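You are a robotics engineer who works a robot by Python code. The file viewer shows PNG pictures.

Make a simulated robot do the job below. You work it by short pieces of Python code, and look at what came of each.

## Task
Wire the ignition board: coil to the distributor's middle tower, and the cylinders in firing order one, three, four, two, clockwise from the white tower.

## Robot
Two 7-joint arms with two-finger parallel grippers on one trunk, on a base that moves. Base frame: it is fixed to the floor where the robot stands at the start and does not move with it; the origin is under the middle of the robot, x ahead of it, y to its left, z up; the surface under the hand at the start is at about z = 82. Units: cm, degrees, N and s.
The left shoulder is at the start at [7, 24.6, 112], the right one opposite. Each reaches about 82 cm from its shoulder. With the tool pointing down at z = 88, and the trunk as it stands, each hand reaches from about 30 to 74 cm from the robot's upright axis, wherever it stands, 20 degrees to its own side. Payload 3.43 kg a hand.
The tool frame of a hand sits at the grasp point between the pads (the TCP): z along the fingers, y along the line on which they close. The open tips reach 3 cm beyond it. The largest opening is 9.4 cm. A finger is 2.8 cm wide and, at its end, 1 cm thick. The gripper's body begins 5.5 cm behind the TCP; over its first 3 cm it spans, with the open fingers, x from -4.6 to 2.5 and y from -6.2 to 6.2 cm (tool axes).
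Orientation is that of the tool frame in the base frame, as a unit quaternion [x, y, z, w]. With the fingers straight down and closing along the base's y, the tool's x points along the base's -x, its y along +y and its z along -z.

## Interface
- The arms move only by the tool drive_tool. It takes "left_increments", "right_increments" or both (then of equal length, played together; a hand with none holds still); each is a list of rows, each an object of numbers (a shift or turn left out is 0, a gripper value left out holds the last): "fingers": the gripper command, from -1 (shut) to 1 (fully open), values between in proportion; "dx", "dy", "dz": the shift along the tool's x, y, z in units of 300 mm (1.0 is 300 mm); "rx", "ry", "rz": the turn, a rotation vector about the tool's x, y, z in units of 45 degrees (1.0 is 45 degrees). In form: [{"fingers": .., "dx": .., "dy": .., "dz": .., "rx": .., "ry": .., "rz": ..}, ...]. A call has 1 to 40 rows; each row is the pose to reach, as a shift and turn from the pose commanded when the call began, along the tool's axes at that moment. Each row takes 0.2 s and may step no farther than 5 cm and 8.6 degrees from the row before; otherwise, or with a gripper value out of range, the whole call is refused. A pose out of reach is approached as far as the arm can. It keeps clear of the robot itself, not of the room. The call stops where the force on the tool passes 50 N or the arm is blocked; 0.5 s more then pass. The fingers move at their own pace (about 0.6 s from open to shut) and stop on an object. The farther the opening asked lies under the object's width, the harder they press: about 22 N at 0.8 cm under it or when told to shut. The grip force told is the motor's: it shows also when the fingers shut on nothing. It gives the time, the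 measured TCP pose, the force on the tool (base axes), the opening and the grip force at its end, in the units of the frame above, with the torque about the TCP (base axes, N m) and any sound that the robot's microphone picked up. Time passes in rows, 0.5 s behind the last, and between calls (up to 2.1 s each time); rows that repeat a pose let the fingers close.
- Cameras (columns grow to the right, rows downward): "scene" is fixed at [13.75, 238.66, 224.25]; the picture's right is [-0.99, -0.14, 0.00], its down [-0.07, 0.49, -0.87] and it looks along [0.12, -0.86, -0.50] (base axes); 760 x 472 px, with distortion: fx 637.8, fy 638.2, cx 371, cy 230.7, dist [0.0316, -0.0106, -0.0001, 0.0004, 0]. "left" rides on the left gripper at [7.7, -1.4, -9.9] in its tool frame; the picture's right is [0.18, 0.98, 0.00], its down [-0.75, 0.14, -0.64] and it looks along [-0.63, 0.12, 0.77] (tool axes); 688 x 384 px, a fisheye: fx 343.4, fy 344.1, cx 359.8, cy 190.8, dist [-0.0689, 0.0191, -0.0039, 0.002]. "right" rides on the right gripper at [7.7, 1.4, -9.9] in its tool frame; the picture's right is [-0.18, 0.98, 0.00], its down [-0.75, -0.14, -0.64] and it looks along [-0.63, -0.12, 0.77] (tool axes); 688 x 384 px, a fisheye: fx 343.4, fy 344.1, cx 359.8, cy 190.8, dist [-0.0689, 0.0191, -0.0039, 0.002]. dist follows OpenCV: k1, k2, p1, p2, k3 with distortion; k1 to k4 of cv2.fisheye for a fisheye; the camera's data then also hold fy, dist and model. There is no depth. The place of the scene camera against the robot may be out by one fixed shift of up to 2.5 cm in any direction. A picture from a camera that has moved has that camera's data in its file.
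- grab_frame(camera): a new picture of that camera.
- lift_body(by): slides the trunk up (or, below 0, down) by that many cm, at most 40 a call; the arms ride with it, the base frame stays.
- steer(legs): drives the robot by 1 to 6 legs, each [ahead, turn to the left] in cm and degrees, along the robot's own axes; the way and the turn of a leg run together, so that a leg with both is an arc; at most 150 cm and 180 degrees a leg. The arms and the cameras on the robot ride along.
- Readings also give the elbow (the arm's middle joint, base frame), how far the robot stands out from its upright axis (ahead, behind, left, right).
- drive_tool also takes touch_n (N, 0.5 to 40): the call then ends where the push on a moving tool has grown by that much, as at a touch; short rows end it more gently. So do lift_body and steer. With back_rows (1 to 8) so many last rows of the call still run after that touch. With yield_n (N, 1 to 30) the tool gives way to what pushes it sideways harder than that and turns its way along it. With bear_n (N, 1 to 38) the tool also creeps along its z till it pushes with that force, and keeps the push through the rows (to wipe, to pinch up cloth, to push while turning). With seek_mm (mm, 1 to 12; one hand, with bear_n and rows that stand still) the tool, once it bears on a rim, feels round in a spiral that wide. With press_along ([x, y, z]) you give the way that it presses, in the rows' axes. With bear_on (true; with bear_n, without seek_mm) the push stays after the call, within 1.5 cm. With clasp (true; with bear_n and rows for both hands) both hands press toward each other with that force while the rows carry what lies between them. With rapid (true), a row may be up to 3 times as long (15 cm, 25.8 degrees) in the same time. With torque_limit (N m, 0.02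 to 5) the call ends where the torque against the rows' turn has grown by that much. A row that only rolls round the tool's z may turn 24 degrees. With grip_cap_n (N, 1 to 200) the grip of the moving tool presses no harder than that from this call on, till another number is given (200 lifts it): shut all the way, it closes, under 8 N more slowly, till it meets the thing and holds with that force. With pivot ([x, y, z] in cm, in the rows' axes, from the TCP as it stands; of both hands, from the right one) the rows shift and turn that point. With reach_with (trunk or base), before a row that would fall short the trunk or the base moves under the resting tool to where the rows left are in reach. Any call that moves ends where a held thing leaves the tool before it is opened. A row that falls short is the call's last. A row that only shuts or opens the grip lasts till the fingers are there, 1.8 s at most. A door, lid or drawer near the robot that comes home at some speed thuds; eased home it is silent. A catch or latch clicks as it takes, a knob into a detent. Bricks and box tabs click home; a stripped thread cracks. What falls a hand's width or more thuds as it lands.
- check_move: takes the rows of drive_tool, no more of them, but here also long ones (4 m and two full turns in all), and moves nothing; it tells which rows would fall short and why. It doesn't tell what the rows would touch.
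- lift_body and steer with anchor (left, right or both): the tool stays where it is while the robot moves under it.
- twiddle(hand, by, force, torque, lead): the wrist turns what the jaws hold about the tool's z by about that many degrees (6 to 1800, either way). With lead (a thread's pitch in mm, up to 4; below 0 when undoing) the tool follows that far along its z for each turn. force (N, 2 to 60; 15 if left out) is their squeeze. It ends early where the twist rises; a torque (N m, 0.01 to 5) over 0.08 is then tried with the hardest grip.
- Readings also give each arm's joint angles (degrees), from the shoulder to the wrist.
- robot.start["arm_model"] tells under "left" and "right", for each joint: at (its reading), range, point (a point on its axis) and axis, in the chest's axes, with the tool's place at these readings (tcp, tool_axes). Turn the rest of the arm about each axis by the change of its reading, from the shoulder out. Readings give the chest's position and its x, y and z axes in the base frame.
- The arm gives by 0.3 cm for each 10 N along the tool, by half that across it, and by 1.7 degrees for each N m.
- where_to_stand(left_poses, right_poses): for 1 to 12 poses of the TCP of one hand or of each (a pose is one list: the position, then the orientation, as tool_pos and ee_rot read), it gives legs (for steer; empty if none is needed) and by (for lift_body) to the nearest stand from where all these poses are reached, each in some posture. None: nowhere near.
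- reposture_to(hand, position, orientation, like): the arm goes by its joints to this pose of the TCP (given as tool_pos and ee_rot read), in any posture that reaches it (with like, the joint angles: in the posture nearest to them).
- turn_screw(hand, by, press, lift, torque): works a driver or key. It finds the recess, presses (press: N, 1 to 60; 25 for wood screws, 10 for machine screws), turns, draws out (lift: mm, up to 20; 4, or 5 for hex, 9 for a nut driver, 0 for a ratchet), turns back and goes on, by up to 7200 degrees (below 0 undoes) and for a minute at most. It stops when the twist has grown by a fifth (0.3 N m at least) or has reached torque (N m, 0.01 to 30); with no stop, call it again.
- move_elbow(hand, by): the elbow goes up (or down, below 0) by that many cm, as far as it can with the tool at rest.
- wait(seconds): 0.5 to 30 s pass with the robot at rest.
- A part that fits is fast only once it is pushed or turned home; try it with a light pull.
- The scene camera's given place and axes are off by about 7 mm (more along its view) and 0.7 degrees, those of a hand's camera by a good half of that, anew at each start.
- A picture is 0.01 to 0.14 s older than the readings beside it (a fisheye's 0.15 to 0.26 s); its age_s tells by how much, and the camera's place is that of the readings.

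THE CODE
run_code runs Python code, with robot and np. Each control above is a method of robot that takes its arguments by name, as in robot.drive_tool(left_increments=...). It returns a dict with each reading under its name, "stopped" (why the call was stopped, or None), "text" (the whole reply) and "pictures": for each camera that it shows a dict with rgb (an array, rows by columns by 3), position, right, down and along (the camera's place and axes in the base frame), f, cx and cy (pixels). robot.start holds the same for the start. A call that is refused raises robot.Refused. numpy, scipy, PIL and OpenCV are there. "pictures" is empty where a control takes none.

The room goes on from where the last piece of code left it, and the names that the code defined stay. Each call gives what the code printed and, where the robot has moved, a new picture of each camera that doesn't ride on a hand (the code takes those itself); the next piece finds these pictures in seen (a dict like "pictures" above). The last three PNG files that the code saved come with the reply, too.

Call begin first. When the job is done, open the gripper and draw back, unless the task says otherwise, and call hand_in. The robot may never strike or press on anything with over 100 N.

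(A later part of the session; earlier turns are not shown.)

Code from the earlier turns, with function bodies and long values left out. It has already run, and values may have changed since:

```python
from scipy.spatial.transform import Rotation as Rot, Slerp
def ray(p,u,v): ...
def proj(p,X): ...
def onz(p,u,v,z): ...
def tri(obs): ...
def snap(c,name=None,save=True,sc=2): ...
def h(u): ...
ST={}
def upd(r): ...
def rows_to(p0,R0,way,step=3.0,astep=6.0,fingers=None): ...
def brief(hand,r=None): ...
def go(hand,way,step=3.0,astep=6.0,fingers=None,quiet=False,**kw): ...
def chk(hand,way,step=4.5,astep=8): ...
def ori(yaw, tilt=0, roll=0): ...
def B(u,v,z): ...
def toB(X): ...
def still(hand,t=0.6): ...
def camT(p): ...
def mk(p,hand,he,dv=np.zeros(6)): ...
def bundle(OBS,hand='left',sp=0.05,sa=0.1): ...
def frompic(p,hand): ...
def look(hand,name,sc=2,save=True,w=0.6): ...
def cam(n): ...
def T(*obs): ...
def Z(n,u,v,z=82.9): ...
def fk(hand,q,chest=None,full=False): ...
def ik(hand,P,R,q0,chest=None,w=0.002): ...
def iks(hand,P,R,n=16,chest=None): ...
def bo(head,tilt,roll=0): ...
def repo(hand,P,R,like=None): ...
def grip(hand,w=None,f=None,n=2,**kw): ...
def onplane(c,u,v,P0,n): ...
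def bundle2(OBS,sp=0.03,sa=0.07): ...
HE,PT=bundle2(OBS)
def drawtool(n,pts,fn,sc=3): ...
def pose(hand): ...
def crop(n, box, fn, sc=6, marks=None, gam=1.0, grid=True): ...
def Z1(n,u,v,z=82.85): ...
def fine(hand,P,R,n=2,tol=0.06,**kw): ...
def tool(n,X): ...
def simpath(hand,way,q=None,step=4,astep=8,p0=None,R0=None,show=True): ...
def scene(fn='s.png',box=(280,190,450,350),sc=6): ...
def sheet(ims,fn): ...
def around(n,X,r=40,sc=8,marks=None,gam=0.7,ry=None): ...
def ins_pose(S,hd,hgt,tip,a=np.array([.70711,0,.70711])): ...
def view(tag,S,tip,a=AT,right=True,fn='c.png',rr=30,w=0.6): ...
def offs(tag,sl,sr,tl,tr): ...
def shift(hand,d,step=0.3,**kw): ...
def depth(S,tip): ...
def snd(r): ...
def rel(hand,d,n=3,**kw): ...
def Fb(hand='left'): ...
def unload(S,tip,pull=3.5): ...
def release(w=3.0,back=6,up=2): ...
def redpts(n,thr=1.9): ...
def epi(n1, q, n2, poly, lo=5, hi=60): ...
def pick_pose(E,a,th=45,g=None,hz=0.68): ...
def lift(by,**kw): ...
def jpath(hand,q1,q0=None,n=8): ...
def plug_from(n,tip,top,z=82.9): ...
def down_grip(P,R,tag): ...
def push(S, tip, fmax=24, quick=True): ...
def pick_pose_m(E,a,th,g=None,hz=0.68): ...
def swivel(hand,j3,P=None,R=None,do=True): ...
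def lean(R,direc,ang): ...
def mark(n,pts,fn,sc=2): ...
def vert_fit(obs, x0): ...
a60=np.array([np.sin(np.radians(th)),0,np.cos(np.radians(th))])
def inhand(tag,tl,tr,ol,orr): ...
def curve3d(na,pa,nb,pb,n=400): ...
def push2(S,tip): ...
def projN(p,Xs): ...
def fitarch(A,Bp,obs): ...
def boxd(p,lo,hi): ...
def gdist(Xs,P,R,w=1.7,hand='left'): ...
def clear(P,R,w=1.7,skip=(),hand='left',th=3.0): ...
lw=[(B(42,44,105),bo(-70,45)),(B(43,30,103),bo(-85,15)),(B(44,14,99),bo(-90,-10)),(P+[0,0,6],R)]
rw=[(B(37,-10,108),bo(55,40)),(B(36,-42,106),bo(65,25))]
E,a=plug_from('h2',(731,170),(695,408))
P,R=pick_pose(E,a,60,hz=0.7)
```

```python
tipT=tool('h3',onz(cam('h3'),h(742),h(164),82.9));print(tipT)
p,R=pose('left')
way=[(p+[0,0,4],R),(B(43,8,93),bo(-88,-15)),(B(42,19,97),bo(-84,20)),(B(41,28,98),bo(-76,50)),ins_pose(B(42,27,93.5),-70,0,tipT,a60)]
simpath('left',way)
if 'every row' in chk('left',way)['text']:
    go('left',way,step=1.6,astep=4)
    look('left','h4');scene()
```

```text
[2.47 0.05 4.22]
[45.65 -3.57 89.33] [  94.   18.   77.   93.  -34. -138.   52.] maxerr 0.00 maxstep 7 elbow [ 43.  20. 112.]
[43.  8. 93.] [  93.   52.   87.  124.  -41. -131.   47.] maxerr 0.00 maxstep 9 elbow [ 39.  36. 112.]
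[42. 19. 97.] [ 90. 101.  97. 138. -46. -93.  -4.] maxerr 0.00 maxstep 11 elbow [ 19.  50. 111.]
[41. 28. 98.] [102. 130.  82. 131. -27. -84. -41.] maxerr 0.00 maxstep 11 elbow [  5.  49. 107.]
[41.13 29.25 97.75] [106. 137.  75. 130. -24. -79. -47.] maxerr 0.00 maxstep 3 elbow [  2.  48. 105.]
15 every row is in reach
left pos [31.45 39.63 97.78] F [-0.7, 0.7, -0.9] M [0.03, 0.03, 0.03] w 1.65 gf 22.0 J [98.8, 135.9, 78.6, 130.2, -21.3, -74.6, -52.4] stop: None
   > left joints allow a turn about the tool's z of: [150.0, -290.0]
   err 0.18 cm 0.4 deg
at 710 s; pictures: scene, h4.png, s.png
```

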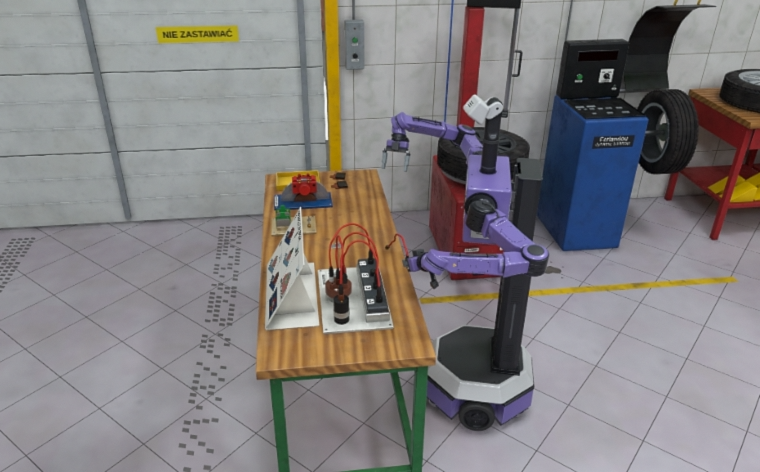

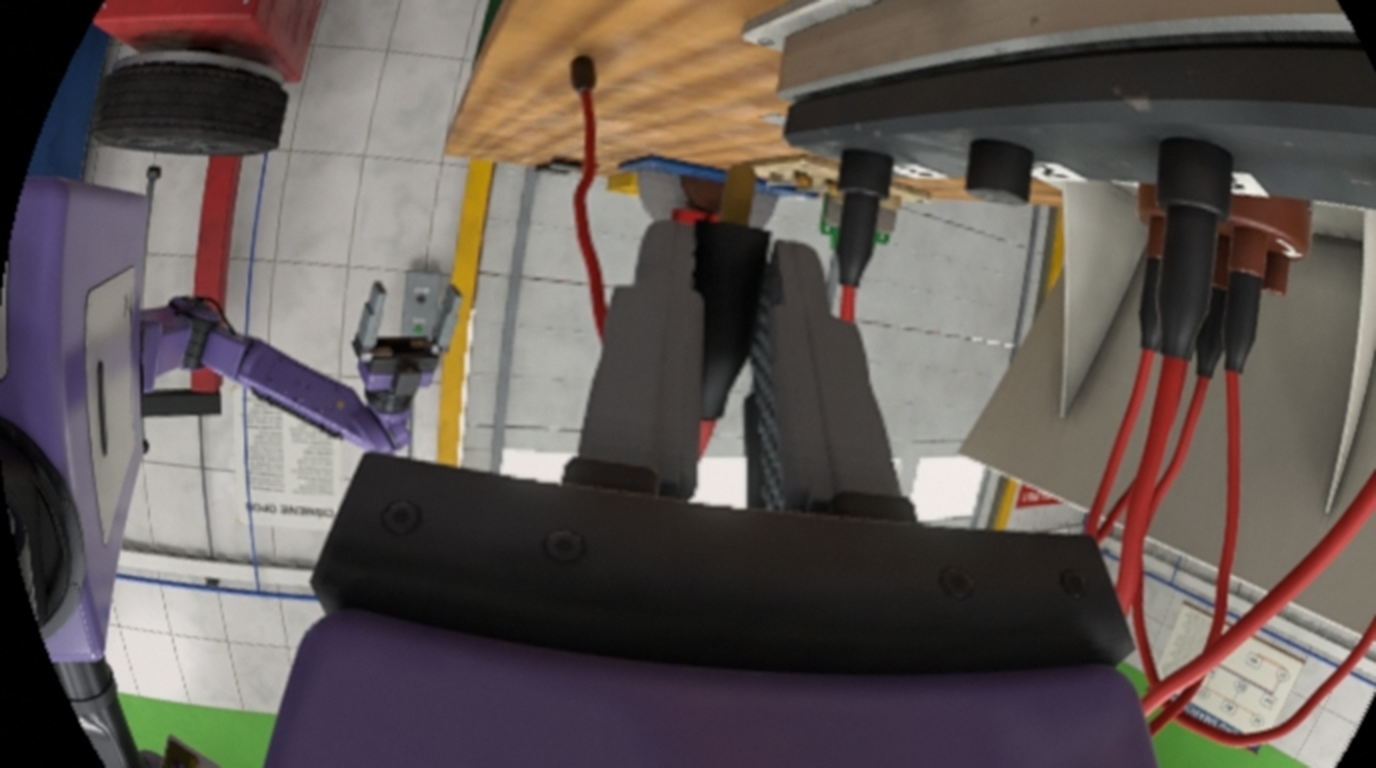

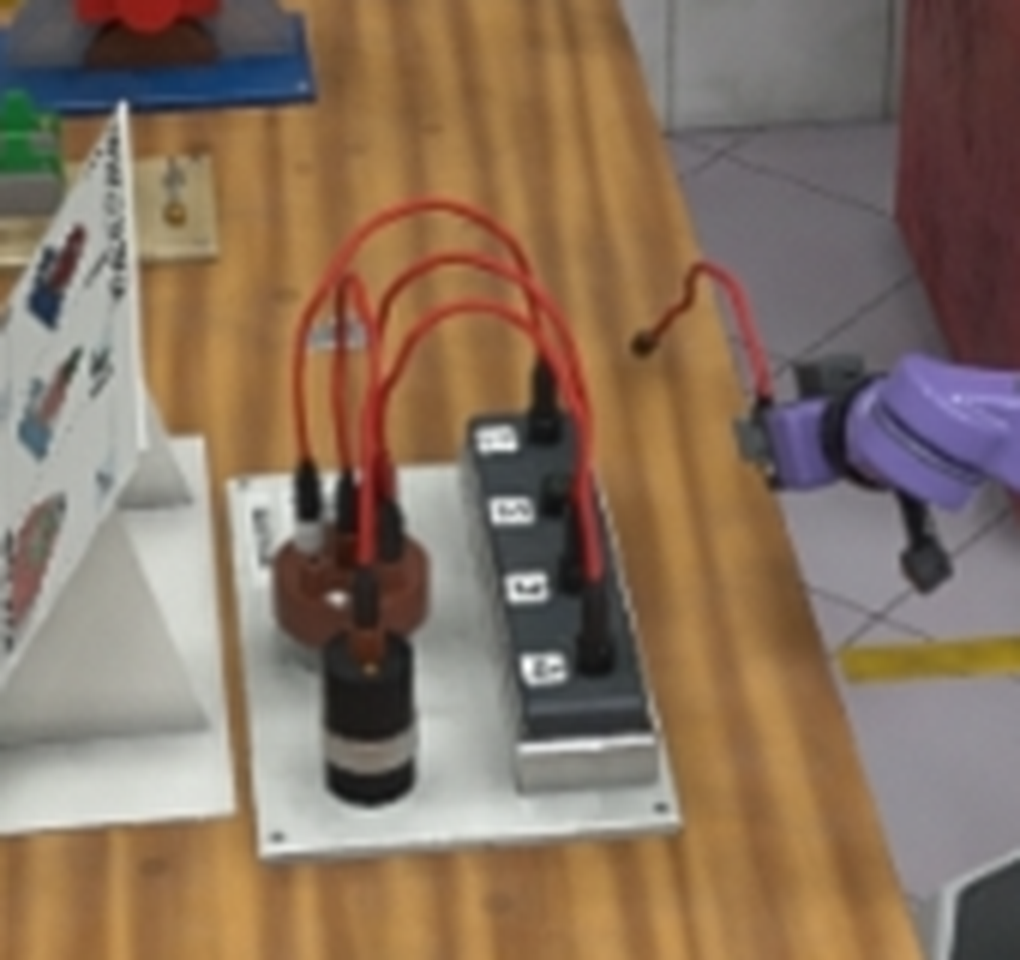

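```python
S=PT['P2']
way=[ins_pose(B(47,25,91.5),-55,2.5,tipT,a60),ins_pose(S,-42,2.2,tipT,a60),ins_pose(S,-42,0.8,tipT,a60)]
simpath('left',way)
for w_ in way: print(clear(*w_,w=1.7))
rw=[(B(36,-15,106),bo(58,35)),(B(39,5,101),bo(52,38))]
simpath('right',rw)
if 'every row' in chk('left',way)['text']:
    r=go('left',way[:2],step=1.0,astep=3,touch_n=5)
    if not r['stopped']: go('left',way[2:],step=0.4,touch_n=4)
    if 'every row' in chk('right',rw)['text']: go('right',rw)
    view('h5',S,tipT,a60,rr=24);scene()
```

```text
[45.58 26.95 98.25] [ 96. 132.  80. 135. -38. -51. -42.] maxerr 0.00 maxstep 12 elbow [  4.  49. 109.]
[52.34 25.22 97.98] [ 87. 119.  85. 133. -64. -30. -19.] maxerr 0.00 maxstep 15 elbow [ 10.  51. 111.]
[52.34 25.22 96.58] [ 87. 118.  82. 133. -65. -28. -21.] maxerr 0.00 maxstep 3 elbow [ 10.  51. 111.]
|
| a3 1.8(rail)
| a3 1.7(rail)
[ 36. -15. 106.] [100.  54. 100. 130. -54. -77.  26.] maxerr 0.00 maxstep 7 elbow [ 12. -52. 115.]
[ 39.   5. 101.] [100.  14.  91. 115. -85. -68.  59.] maxerr 0.00 maxstep 7 elbow [ 26. -37. 116.]
5 every row is in reach
left pos [43.52 38.57 97.92] F [0.2, -0.1, -0.5] M [0.07, 0.03, 0.0] w 1.65 gf 22.2 J [86.1, 118.4, 85.7, 133.2, -63.5, -29.3, -19.2] stop: None
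   > left joints allow a turn about the tool's z of: [160.0, -310.0]
   err 0.32 cm 0.2 deg
left pos [43.44 38.89 96.69] F [1.0, -0.2, -0.2] M [0.04, 0.02, 0.01] w 1.65 gf 22.0 J [86.4, 117.9, 83.3, 132.2, -63.2, -27.9, -21.9] stop: None
   > left joints allow a turn about the tool's z of: [160.0, -310.0]
   err 0.28 cm 0.3 deg
12 every row is in reach
right pos [ 36.45  16.04 101.14] F [0.3, -0.4, 0.2] M [0.01, 0.04, -0.02] w 9.36 gf 0.1 J [103.2, 12.9, 88.8, 113.7, -83.4, -65.1, 58.5] stop: None
   > right joints allow a turn about the tool's z of: [240.0, -230.0]
   err 0.59 cm 0.4 deg
tip-socket (bench) [0.07 0.2  0.97] axis [ 0.  0. -1.] F [ 0.04 -0.22 -0.9 ] socket px [369.55  61.32] tip px [370.75  81.75]
at 723 s; pictures: scene, c.png, s.png
```

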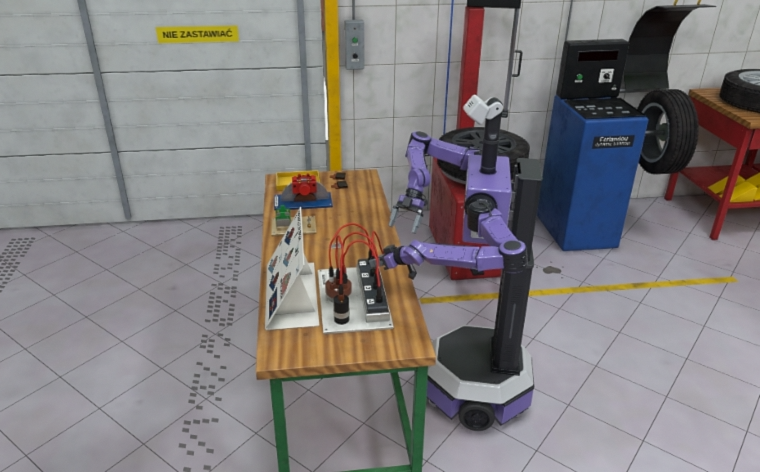

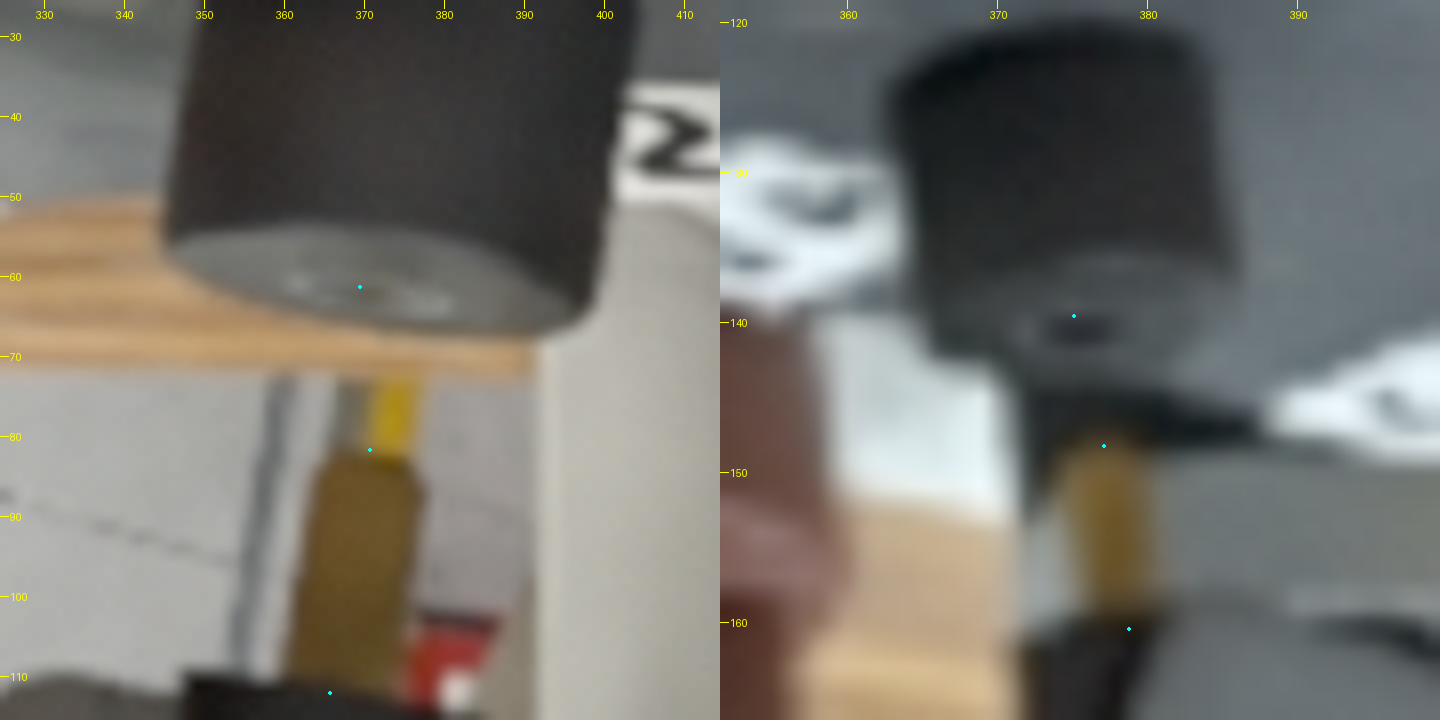

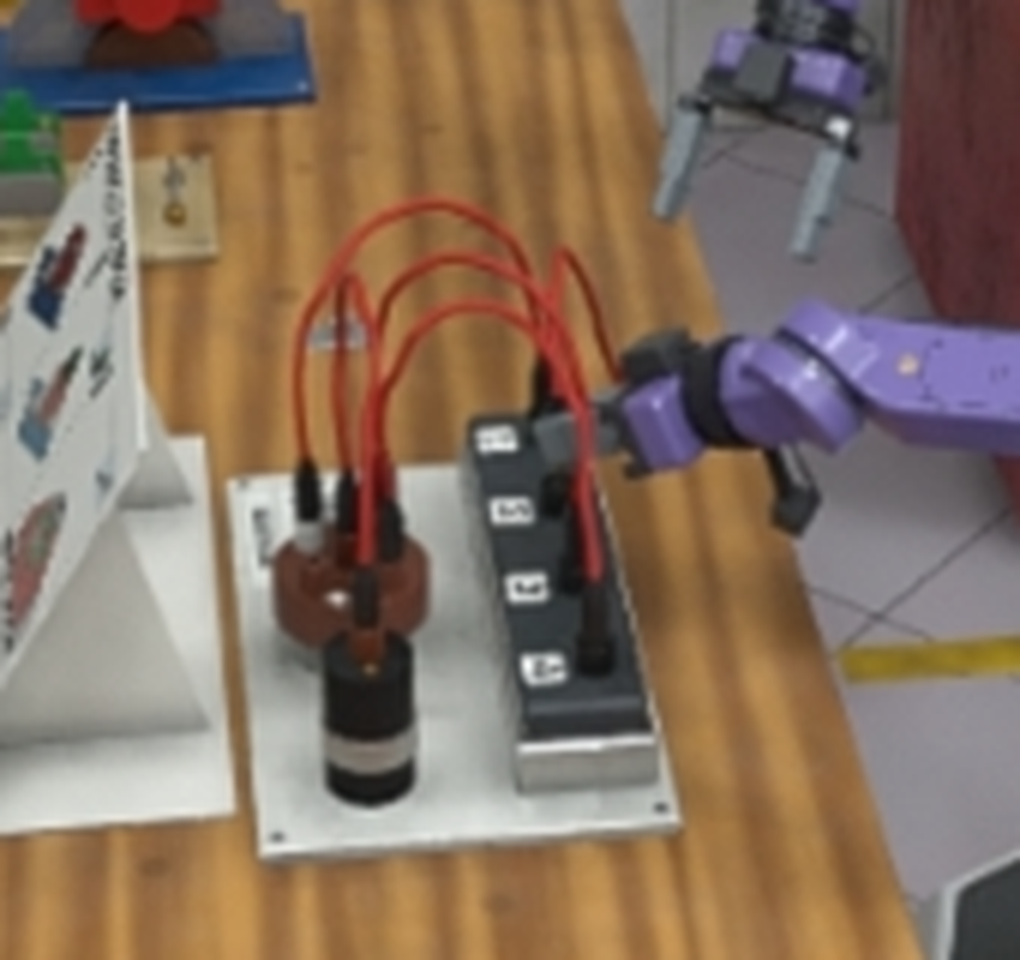

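```python
d=offs('h5',(371.3,60.8),(375.4,139.6),(371.2,81.8),(377.1,147.4))
shift('left',[d[0],d[1],-0.5])
view('h6',S,tipT,a60,rr=24)
```

```text
socket [54.19 23.72 91.5 ] tip [54.23 23.85 92.46] socket-tip [-0.04 -0.14 -0.95] [array([0. , 0.1]), array([ 0., -0.])] [array([-0.2, -1. ]), array([0. , 0.4])]
left pos [43.35 38.74 96.28] F [-0.7, 0.3, -0.5] M [0.04, 0.01, 0.0] w 1.65 gf 21.6 J [86.1, 117.9, 82.7, 132.4, -63.8, -27.1, -22.3] stop: None
   > left joints allow a turn about the tool's z of: [160.0, -310.0]
   err 0.17 cm 0.2 deg
tip-socket (bench) [-0.06  0.05  0.6 ] axis [-0.  0. -1.] F [ 0.29 -0.08 -0.7 ] socket px [372.59  69.68] tip px [370.75  81.75]
at 727 s; pictures: scene, c.png
```

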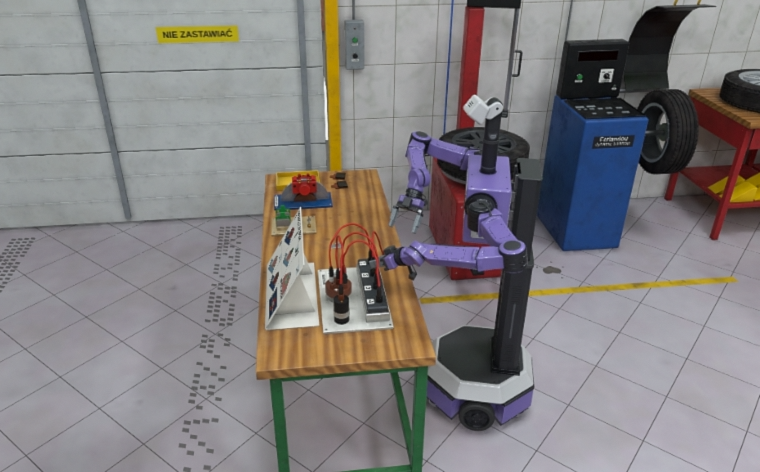

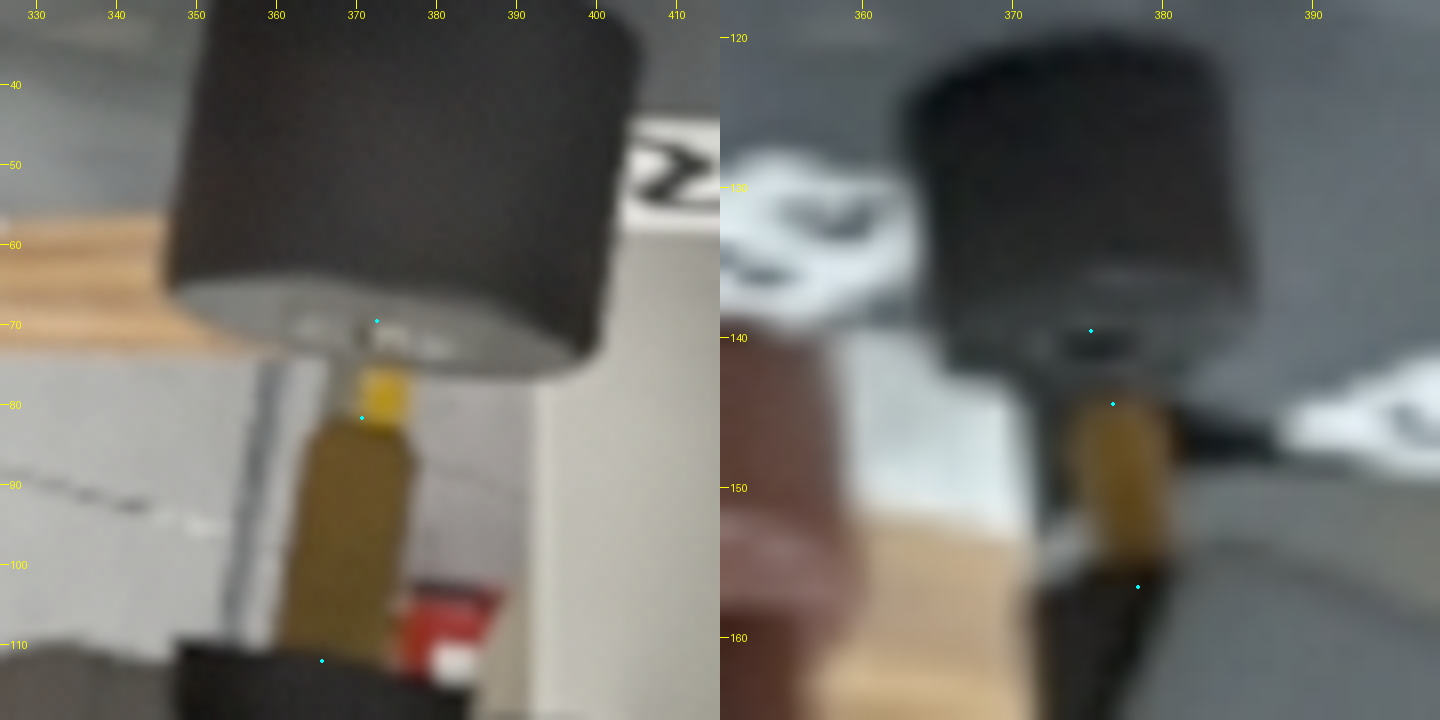

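```python
d=offs('h6',(373.3,70.2),(375.5,139.6),(371.2,81.8),(376.9,143.8))
rel('left',[d[0],d[1],-0.15])
ok=push2(S,tipT)
view('h7',S,tipT,a60,rr=24)
```

```text
socket [54.16 23.68 91.54] tip [54.08 23.71 92.09] socket-tip [ 0.08 -0.04 -0.55] [array([-0.1, -0.3]), array([-0. ,  0.1])] [array([-0.1, -0.8]), array([0. , 0.4])]
left pos [43.45 38.81 95.47] F [-2.6, -0.8, -1.3] M [0.02, 0.11, -0.06] w 1.65 gf 22.1 J [86.1, 117.3, 81.3, 131.8, -64.1, -26.1, -23.3] stop: stopped in row 10 (left hand): the force on the tool changed by as much as was asked; the commanded pose now lies on the row's line, as far along as the tool got
   > left joints allow a turn about the tool's z of: [160.0, -310.0]
   > stopped in row 10 (left hand): the force on the tool changed by as much as was asked; the commanded pose now lies on the row's line, as far along as the tool got
   err 1.35 cm 0.4 deg
guard [-0.04  0.03 -0.24] [-2.72 -0.05 -1.3 ]
stopped on the rim
[-0.   -0.08 -0.26] [-3.02 -0.38  1.7 ] []
[ 0.04 -0.14 -0.38] [-2.88  0.1   2.7 ] []
[ 0.02 -0.05 -0.48] [-1.75 -0.64  4.6 ] []
left pos [43.53 38.66 94.83] F [-0.9, 0.2, 0.2] M [-0.02, 0.04, -0.04] w 1.65 gf 22.0 J [86.2, 117.0, 79.9, 131.6, -64.4, -24.9, -24.6] stop: stopped in row 10 (left hand): the force on the tool changed by as much as was asked; the commanded pose now lies on the row's line, as far along as the tool got
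   > left joints allow a turn about the tool's z of: [160.0, -320.0]
   > stopped in row 10 (left hand): the force on the tool changed by as much as was asked; the commanded pose now lies on the row's line, as far along as the tool got
   err 1.56 cm 0.3 deg
guard [-0.08 -0.06 -0.83] [-0.81  0.44  0.2 ]
   [ 0.08  0.02 -0.98] [-2.    1.72  5.9 ] []
   [ 0.    0.15 -1.14] [-1.55  2.21 10.7 ] []
   [ 0.08  0.03 -1.24] [-0.54 -0.05  9.6 ] []
   [ 0.03 -0.12 -1.3 ] [-0.26 -0.55  9.3 ] ['heard: snap']
  home [ 0.02  0.02 -1.42] [-0.23 -1.18 10.6 ] []
True [ 0.02  0.02 -1.42] [-0.23 -1.18 10.6 ]
tip-socket (bench) [ 0.02  0.02 -1.43] axis [ 0.02 -0.01 -1.  ] F [ 0.59  0.25 11.2 ] socket px [365.12 112.07] tip px [370.75  81.75]
at 743 s; pictures: scene, c.png
```

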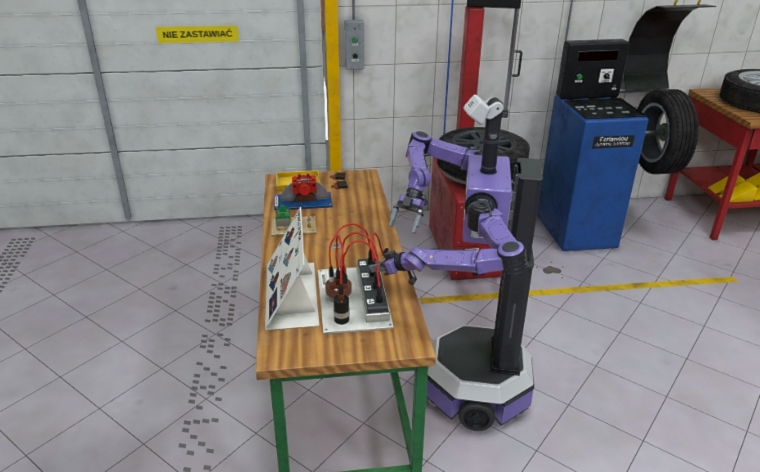

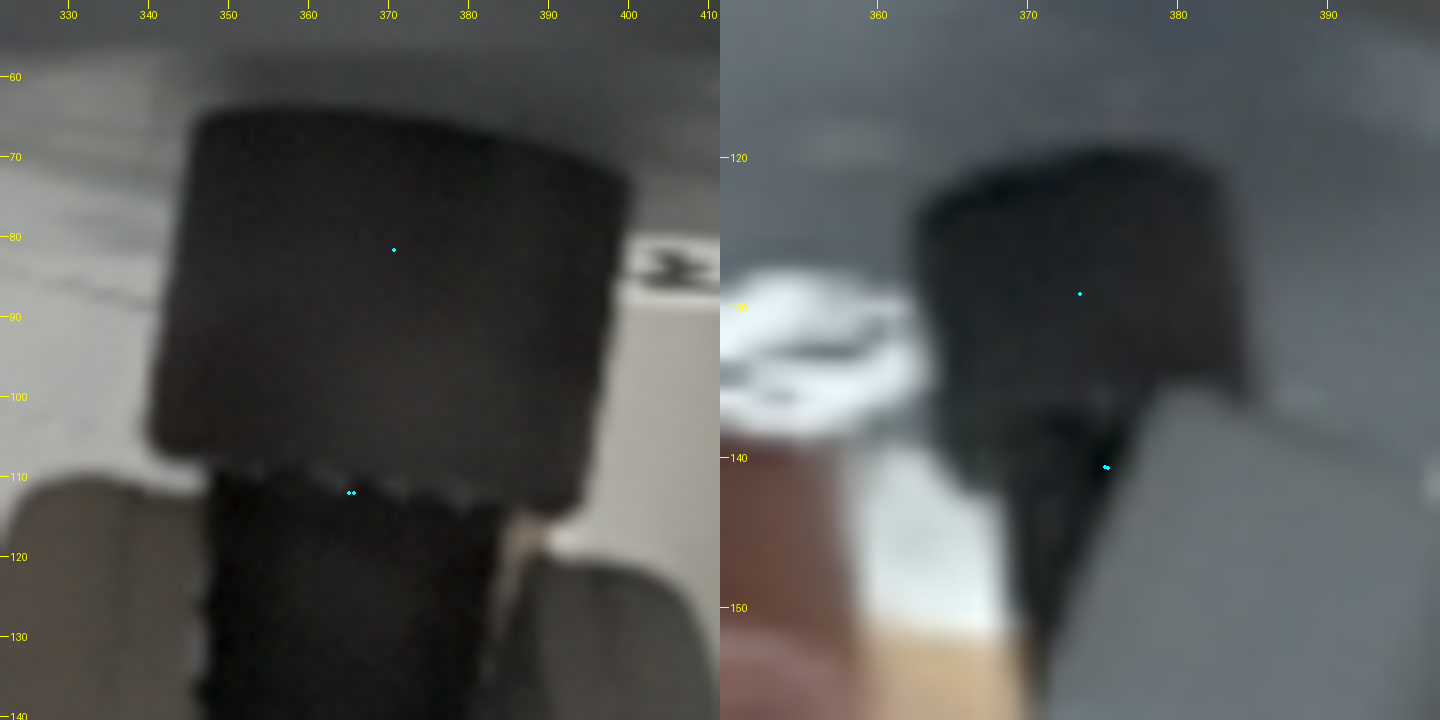

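```python
r=rel('left',[0,0,-0.25]);print(depth(S,tipT),Fb(),snd(r))
unload(S,tipT)
p,R=pose('left');z=R.apply([0,0,1])
lw=[(p-z*3,R),(p-z*5.5+[0,0,2],bo(-48,56)),(B(42,27,100),bo(-70,42))]
simpath('left',lw)
if 'every row' in chk('left',lw)['text']:
    grip('left',3.2)
    go('left',lw[:2],step=0.8,astep=3,touch_n=8)
    go('left',lw[2:],step=1.5,astep=4)
    rw=[(B(38,-4,100),bo(50,22))]
    if 'every row' in chk('right',rw)['text']: go('right',rw)
    look('left','i1');look('right','i1r',w=0);scene()
```

```text
[-0.   -0.11 -1.28] [ 0.86 -0.98 18.5 ] []
   [ 0.04 -0.11 -1.46] [-0.56  0.58  6.5 ] []
   [-0.02 -0.06 -1.48] [ 0.63 -1.43 -5.8 ] []
pull [-0.02 -0.06 -1.48] [-1.29 -1.61 -6.5 ]
rest [-0.02  0.05 -1.45] [-0.11 -0.38  0.2 ] []
[50.39 27.02 95.82] [ 89. 124.  79. 134. -58. -30. -30.] maxerr 0.00 maxstep 7 elbow [  7.  50. 111.]
[48.78 28.48 99.06] [ 91. 126.  87. 132. -46. -47. -30.] maxerr 0.00 maxstep 17 elbow [  6.  50. 111.]
[ 42.  27. 100.] [ 88. 127.  97. 135. -32. -76. -31.] maxerr 0.00 maxstep 8 elbow [  6.  50. 112.]
6 every row is in reach
left pos [43.52 38.81 94.28] F [0.1, 1.8, 0.0] M [0.03, -0.03, 0.03] w 3.14 gf 0.2 J [86.4, 116.9, 78.5, 131.4, -64.6, -23.7, -26.1] stop: None
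   > left joints allow a turn about the tool's z of: [160.0, -320.0]
left pos [39.07 41.04 98.92] F [0.3, -0.4, 0.9] M [-0.02, -0.02, 0.0] w 3.14 gf 0.1 J [90.9, 126.5, 86.5, 132.3, -46.1, -47.0, -30.1] stop: None
   > left joints allow a turn about the tool's z of: [160.0, -290.0]
   err 0.14 cm 0.3 deg
left pos [ 33.19  37.66 100.  ] F [-0.5, 0.5, -0.6] M [-0.01, -0.03, 0.0] w 3.14 gf 0.0 J [88.1, 126.3, 97.3, 134.3, -31.6, -76.8, -30.1] stop: None
   > left joints allow a turn about the tool's z of: [200.0, -250.0]
   err 0.25 cm 0.4 deg
3 every row is in reach
right pos [ 37.54   6.7  100.2 ] F [0.5, 0.3, 0.2] M [-0.03, -0.02, -0.01] w 9.36 gf 0.1 J [107.6, 23.4, 86.2, 117.4, -62.4, -77.7, 51.3] stop: None
   > right joints allow a turn about the tool's z of: [200.0, -240.0]
   err 0.21 cm 0.3 deg
at 755 s; pictures: scene, i1.png, i1r.png, s.png
```

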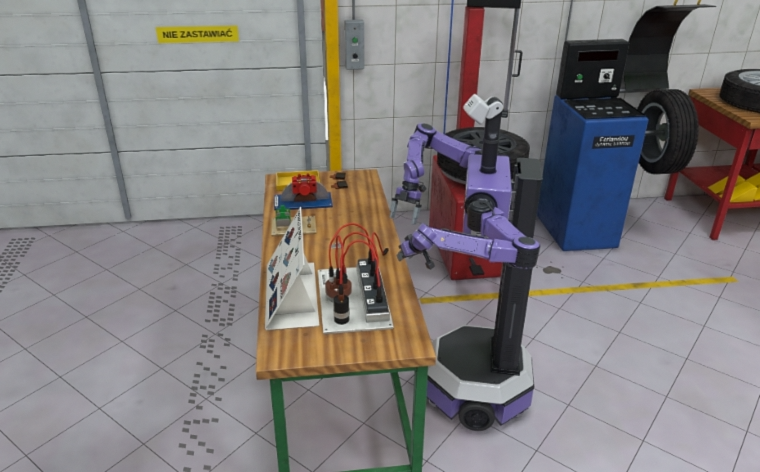

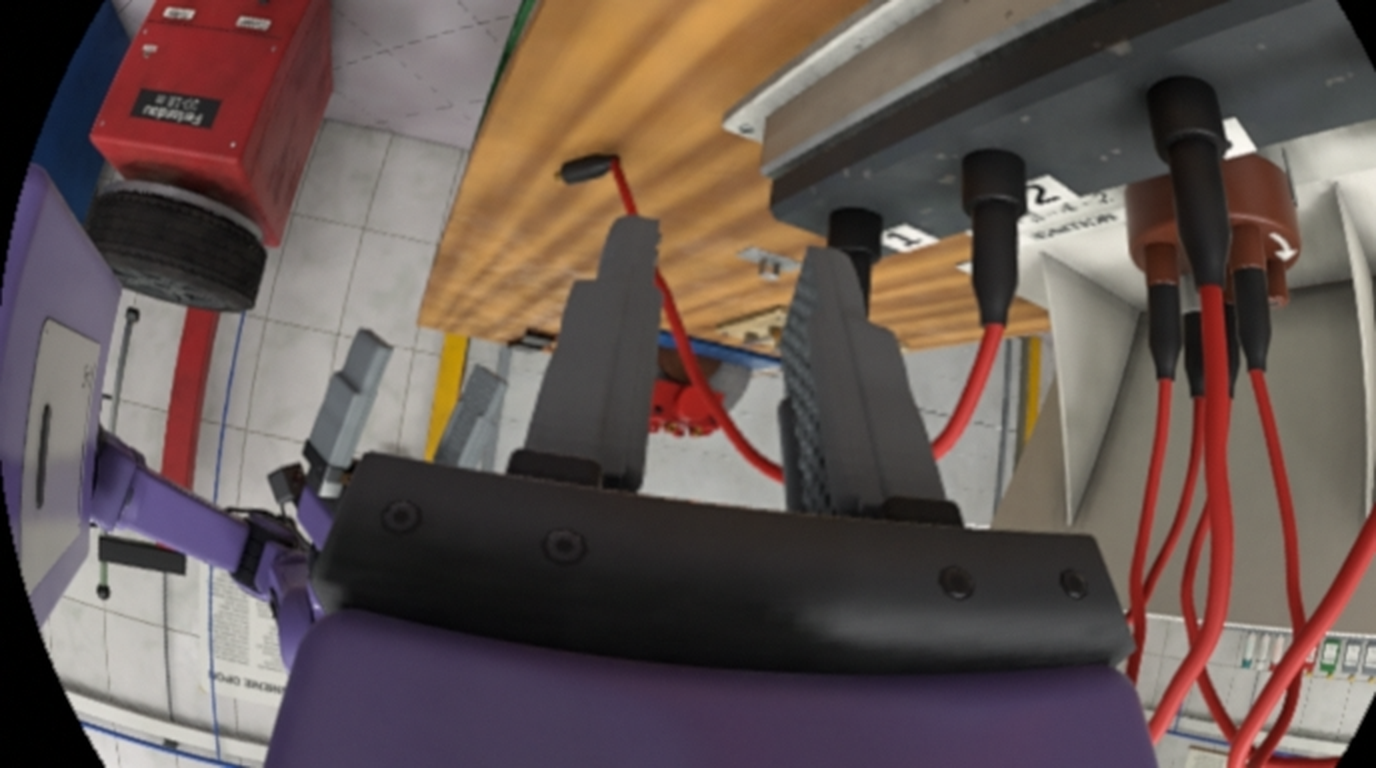

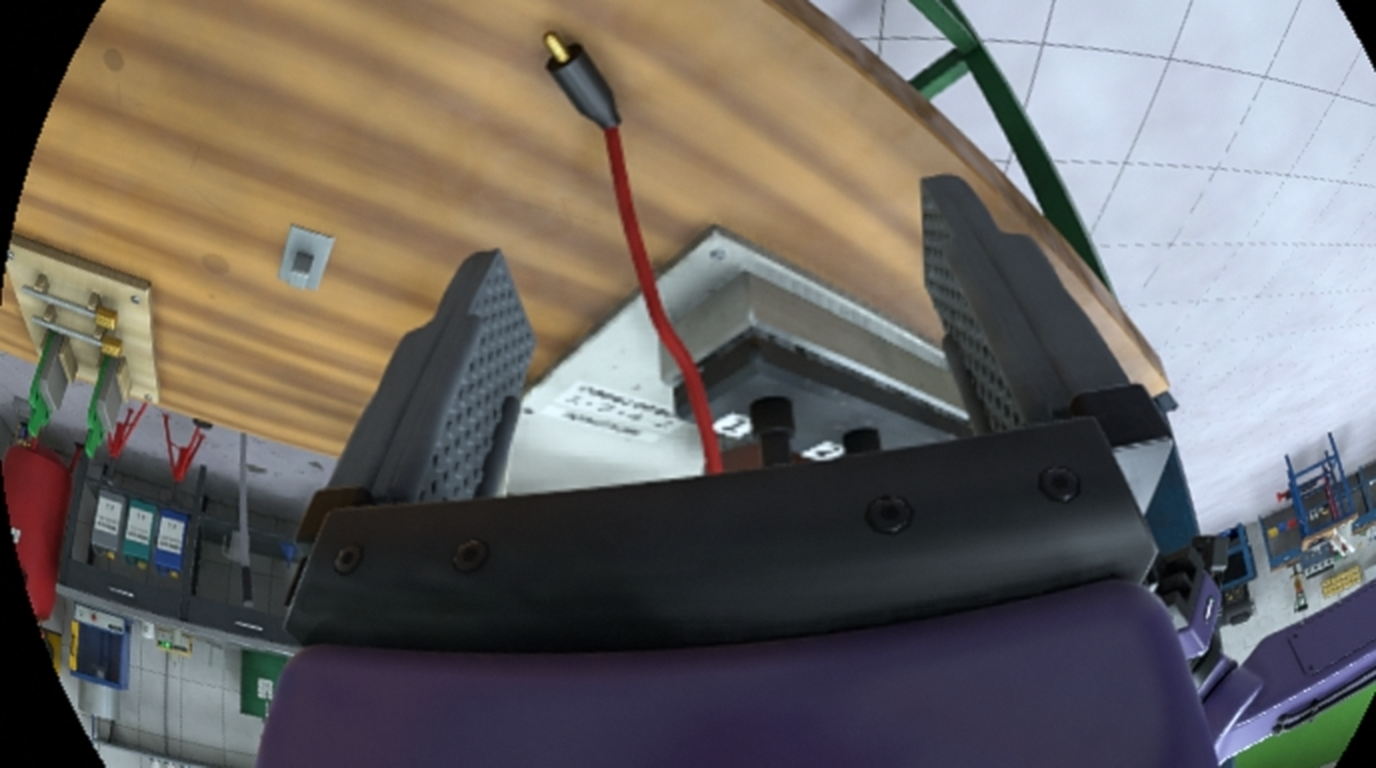

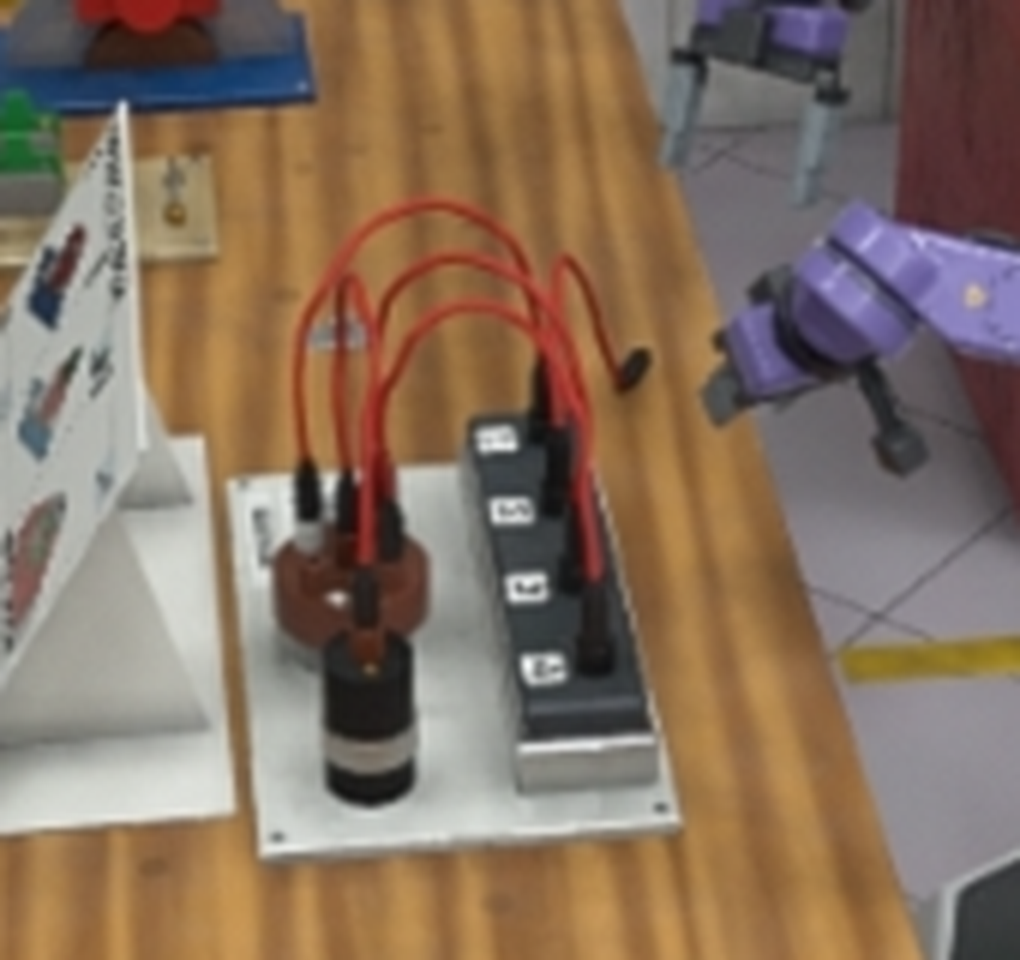

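```python
print(T(('i1',613,160),('i1r',611,125)))
pl=[(615,163),(624,188),(633,212),(646,245),(660,278),(672,315),(688,360),(705,395),(728,432),(755,462),(780,475)]
pr=[(612,128),(617,165),(624,200),(634,240),(645,278),(657,315),(677,347),(694,382),(706,425),(713,470)]
Cc=curve3d('i1r',pr,'i1',pl)
```

```text
(array([46.66, -0.73, 82.99]), [array([0.7, 0.8]), array([ 0.8, -1.3])])
(612, 128) [46.78 -0.67 83.22] 0.3
(617, 165) [47.35  0.04 84.8 ] 0.2
(624, 200) [47.82  0.76 86.23] 0.2
(634, 240) [48.32  1.63 87.81] 0.4
(645, 278) [48.75  2.49 89.25] 0.4
(657, 315) [49.15  3.38 90.61] 0.4
(677, 347) [49.26  4.48 91.76] 0.2
(694, 382) [49.45  5.46 93.09] 0.1
(706, 425) [49.9   6.34 94.72] 0.0
(713, 470) [50.53  7.09 96.45] 0.4
at 755 s; pictures: none, as the robot has not moved
```

```python
Gc=B(49.05,3.15,90.3)
c=B(0.22,0.55,0.8);c/=np.linalg.norm(c)
z=bo(45,48).apply([0,0,1]);y=np.cross(c,z);y/=np.linalg.norm(y);x=np.cross(y,z)
Rg=Rot.from_matrix(np.array([x,y,z]).T);print(toB(x),toB(y),toB(z))
Pg=Gc-1.8*z
rw=[(Pg-5*z,Rg)]
q=simpath('right',rw+[(Pg,Rg)])
if 'every row' in chk('right',rw+[(Pg,Rg)])['text']:
    go('right',rw,fingers=3.4/4.7-1,step=2,astep=4)
    look('left','i2',save=False);look('right','i2r',w=0)
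    print(proj(cam('i2r'),Gc)*2,proj(cam('i2'),Gc)*2)
```

```text
[-0.29 -0.63 -0.72] [-0.8   0.58 -0.18] [ 0.53  0.53 -0.67]
[45.48 -0.42 94.85] [  89.   24.   84.  115. -110.  -53.   45.] maxerr 0.00 maxstep 12 elbow [ 24. -42. 111.]
[48.1  2.2 91.5] [  85.   17.   83.  105. -114.  -50.   43.] maxerr 0.00 maxstep 5 elbow [ 26. -39. 109.]
6 every row is in reach
right pos [43.9  12.05 94.75] F [-0.1, 0.6, -0.8] M [-0.01, -0.02, 0.01] w 3.36 gf 0.1 J [89.3, 24.0, 84.5, 114.9, -110.5, -53.0, 44.5] stop: None
   > right joints allow a turn about the tool's z of: [150.0, -290.0]
   err 0.24 cm 0.3 deg
[714.79 193.89] [652.27 260.89]
at 758 s; pictures: scene, i2r.png
```

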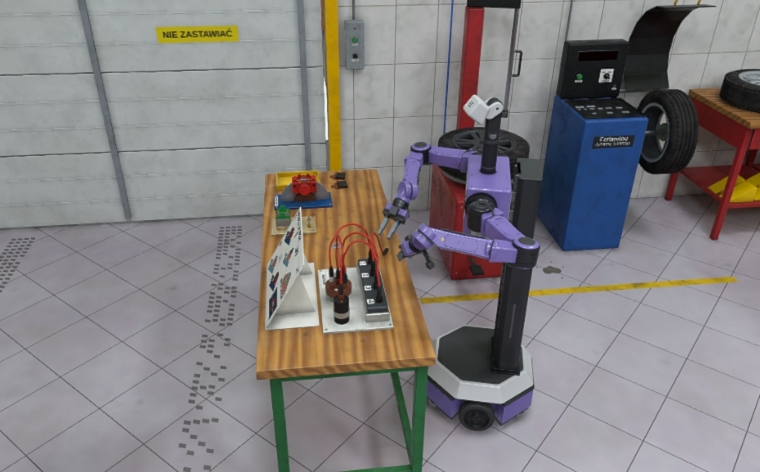

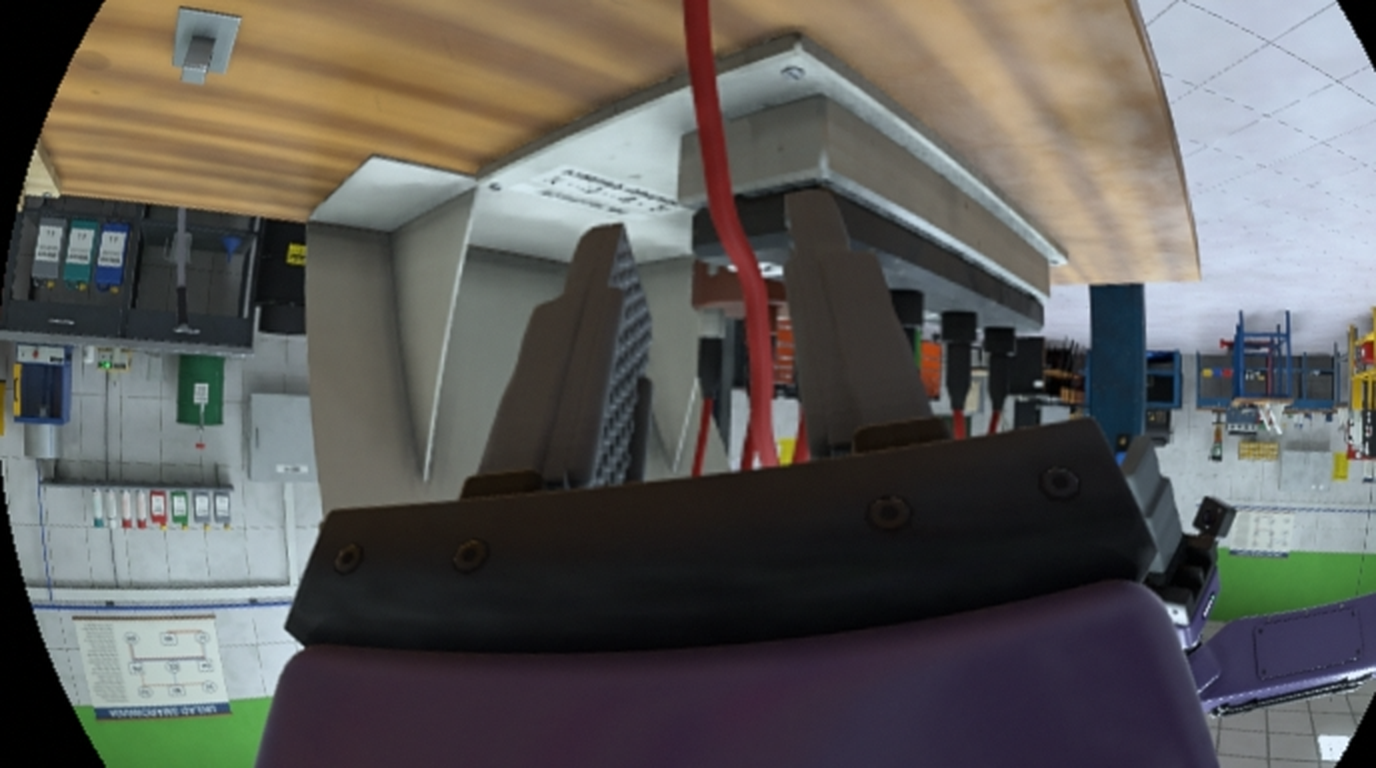

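```python
r=go('right',(Pg+0.2*y,Rg),step=0.6,touch_n=3)
look('right','i3r')
r=grip('right',f=-1,n=6,grip_cap_n=10)
if ST['right_gripper_width' if 'right_gripper_width' in ST else [k for k in ST if 'right' in k and ('open' in k or 'width' in k)][0]]>0.4:
    p,R=pose('right')
    Rh=bo(50,56);Ph=B(47.5,4,103)-1.8*Rh.apply([0,0,1])
    rw=[(p+B(-0.7,0,4),R),(Ph,Rh)]
    if 'every row' in chk('right',rw)['text']:
        go('right',rw,step=0.8,astep=3)
        look('left','i4',w=2);scene()
```

```text
right pos [45.31 15.45 91.53] F [-0.2, -0.3, 0.0] M [0.01, 0.0, 0.01] w 3.36 gf 0.1 J [86.3, 16.5, 82.4, 105.5, -113.9, -49.8, 43.6] stop: None
   > right joints allow a turn about the tool's z of: [160.0, -290.0]
   err 0.10 cm 0.2 deg
right pos [45.31 15.48 91.54] F [0.5, 0.6, 0.1] M [-0.01, 0.02, 0.0] w 0.62 gf 19.7 J [86.7, 16.2, 82.2, 105.3, -113.5, -50.2, 43.7] stop: None
   > right joints allow a turn about the tool's z of: [160.0, -290.0]
3 every row is in reach
right pos [ 44.03  15.68 104.12] F [0.5, 0.5, 0.1] M [-0.06, 0.0, 0.01] w 0.62 gf 19.9 J [92.0, 20.9, 94.0, 111.4, -102.8, -51.5, 50.3] stop: None
   > right joints allow a turn about the tool's z of: [130.0, -300.0]
   err 0.09 cm 0.1 deg
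at 770 s; pictures: scene, i3r.png, i4.png, s.png
```

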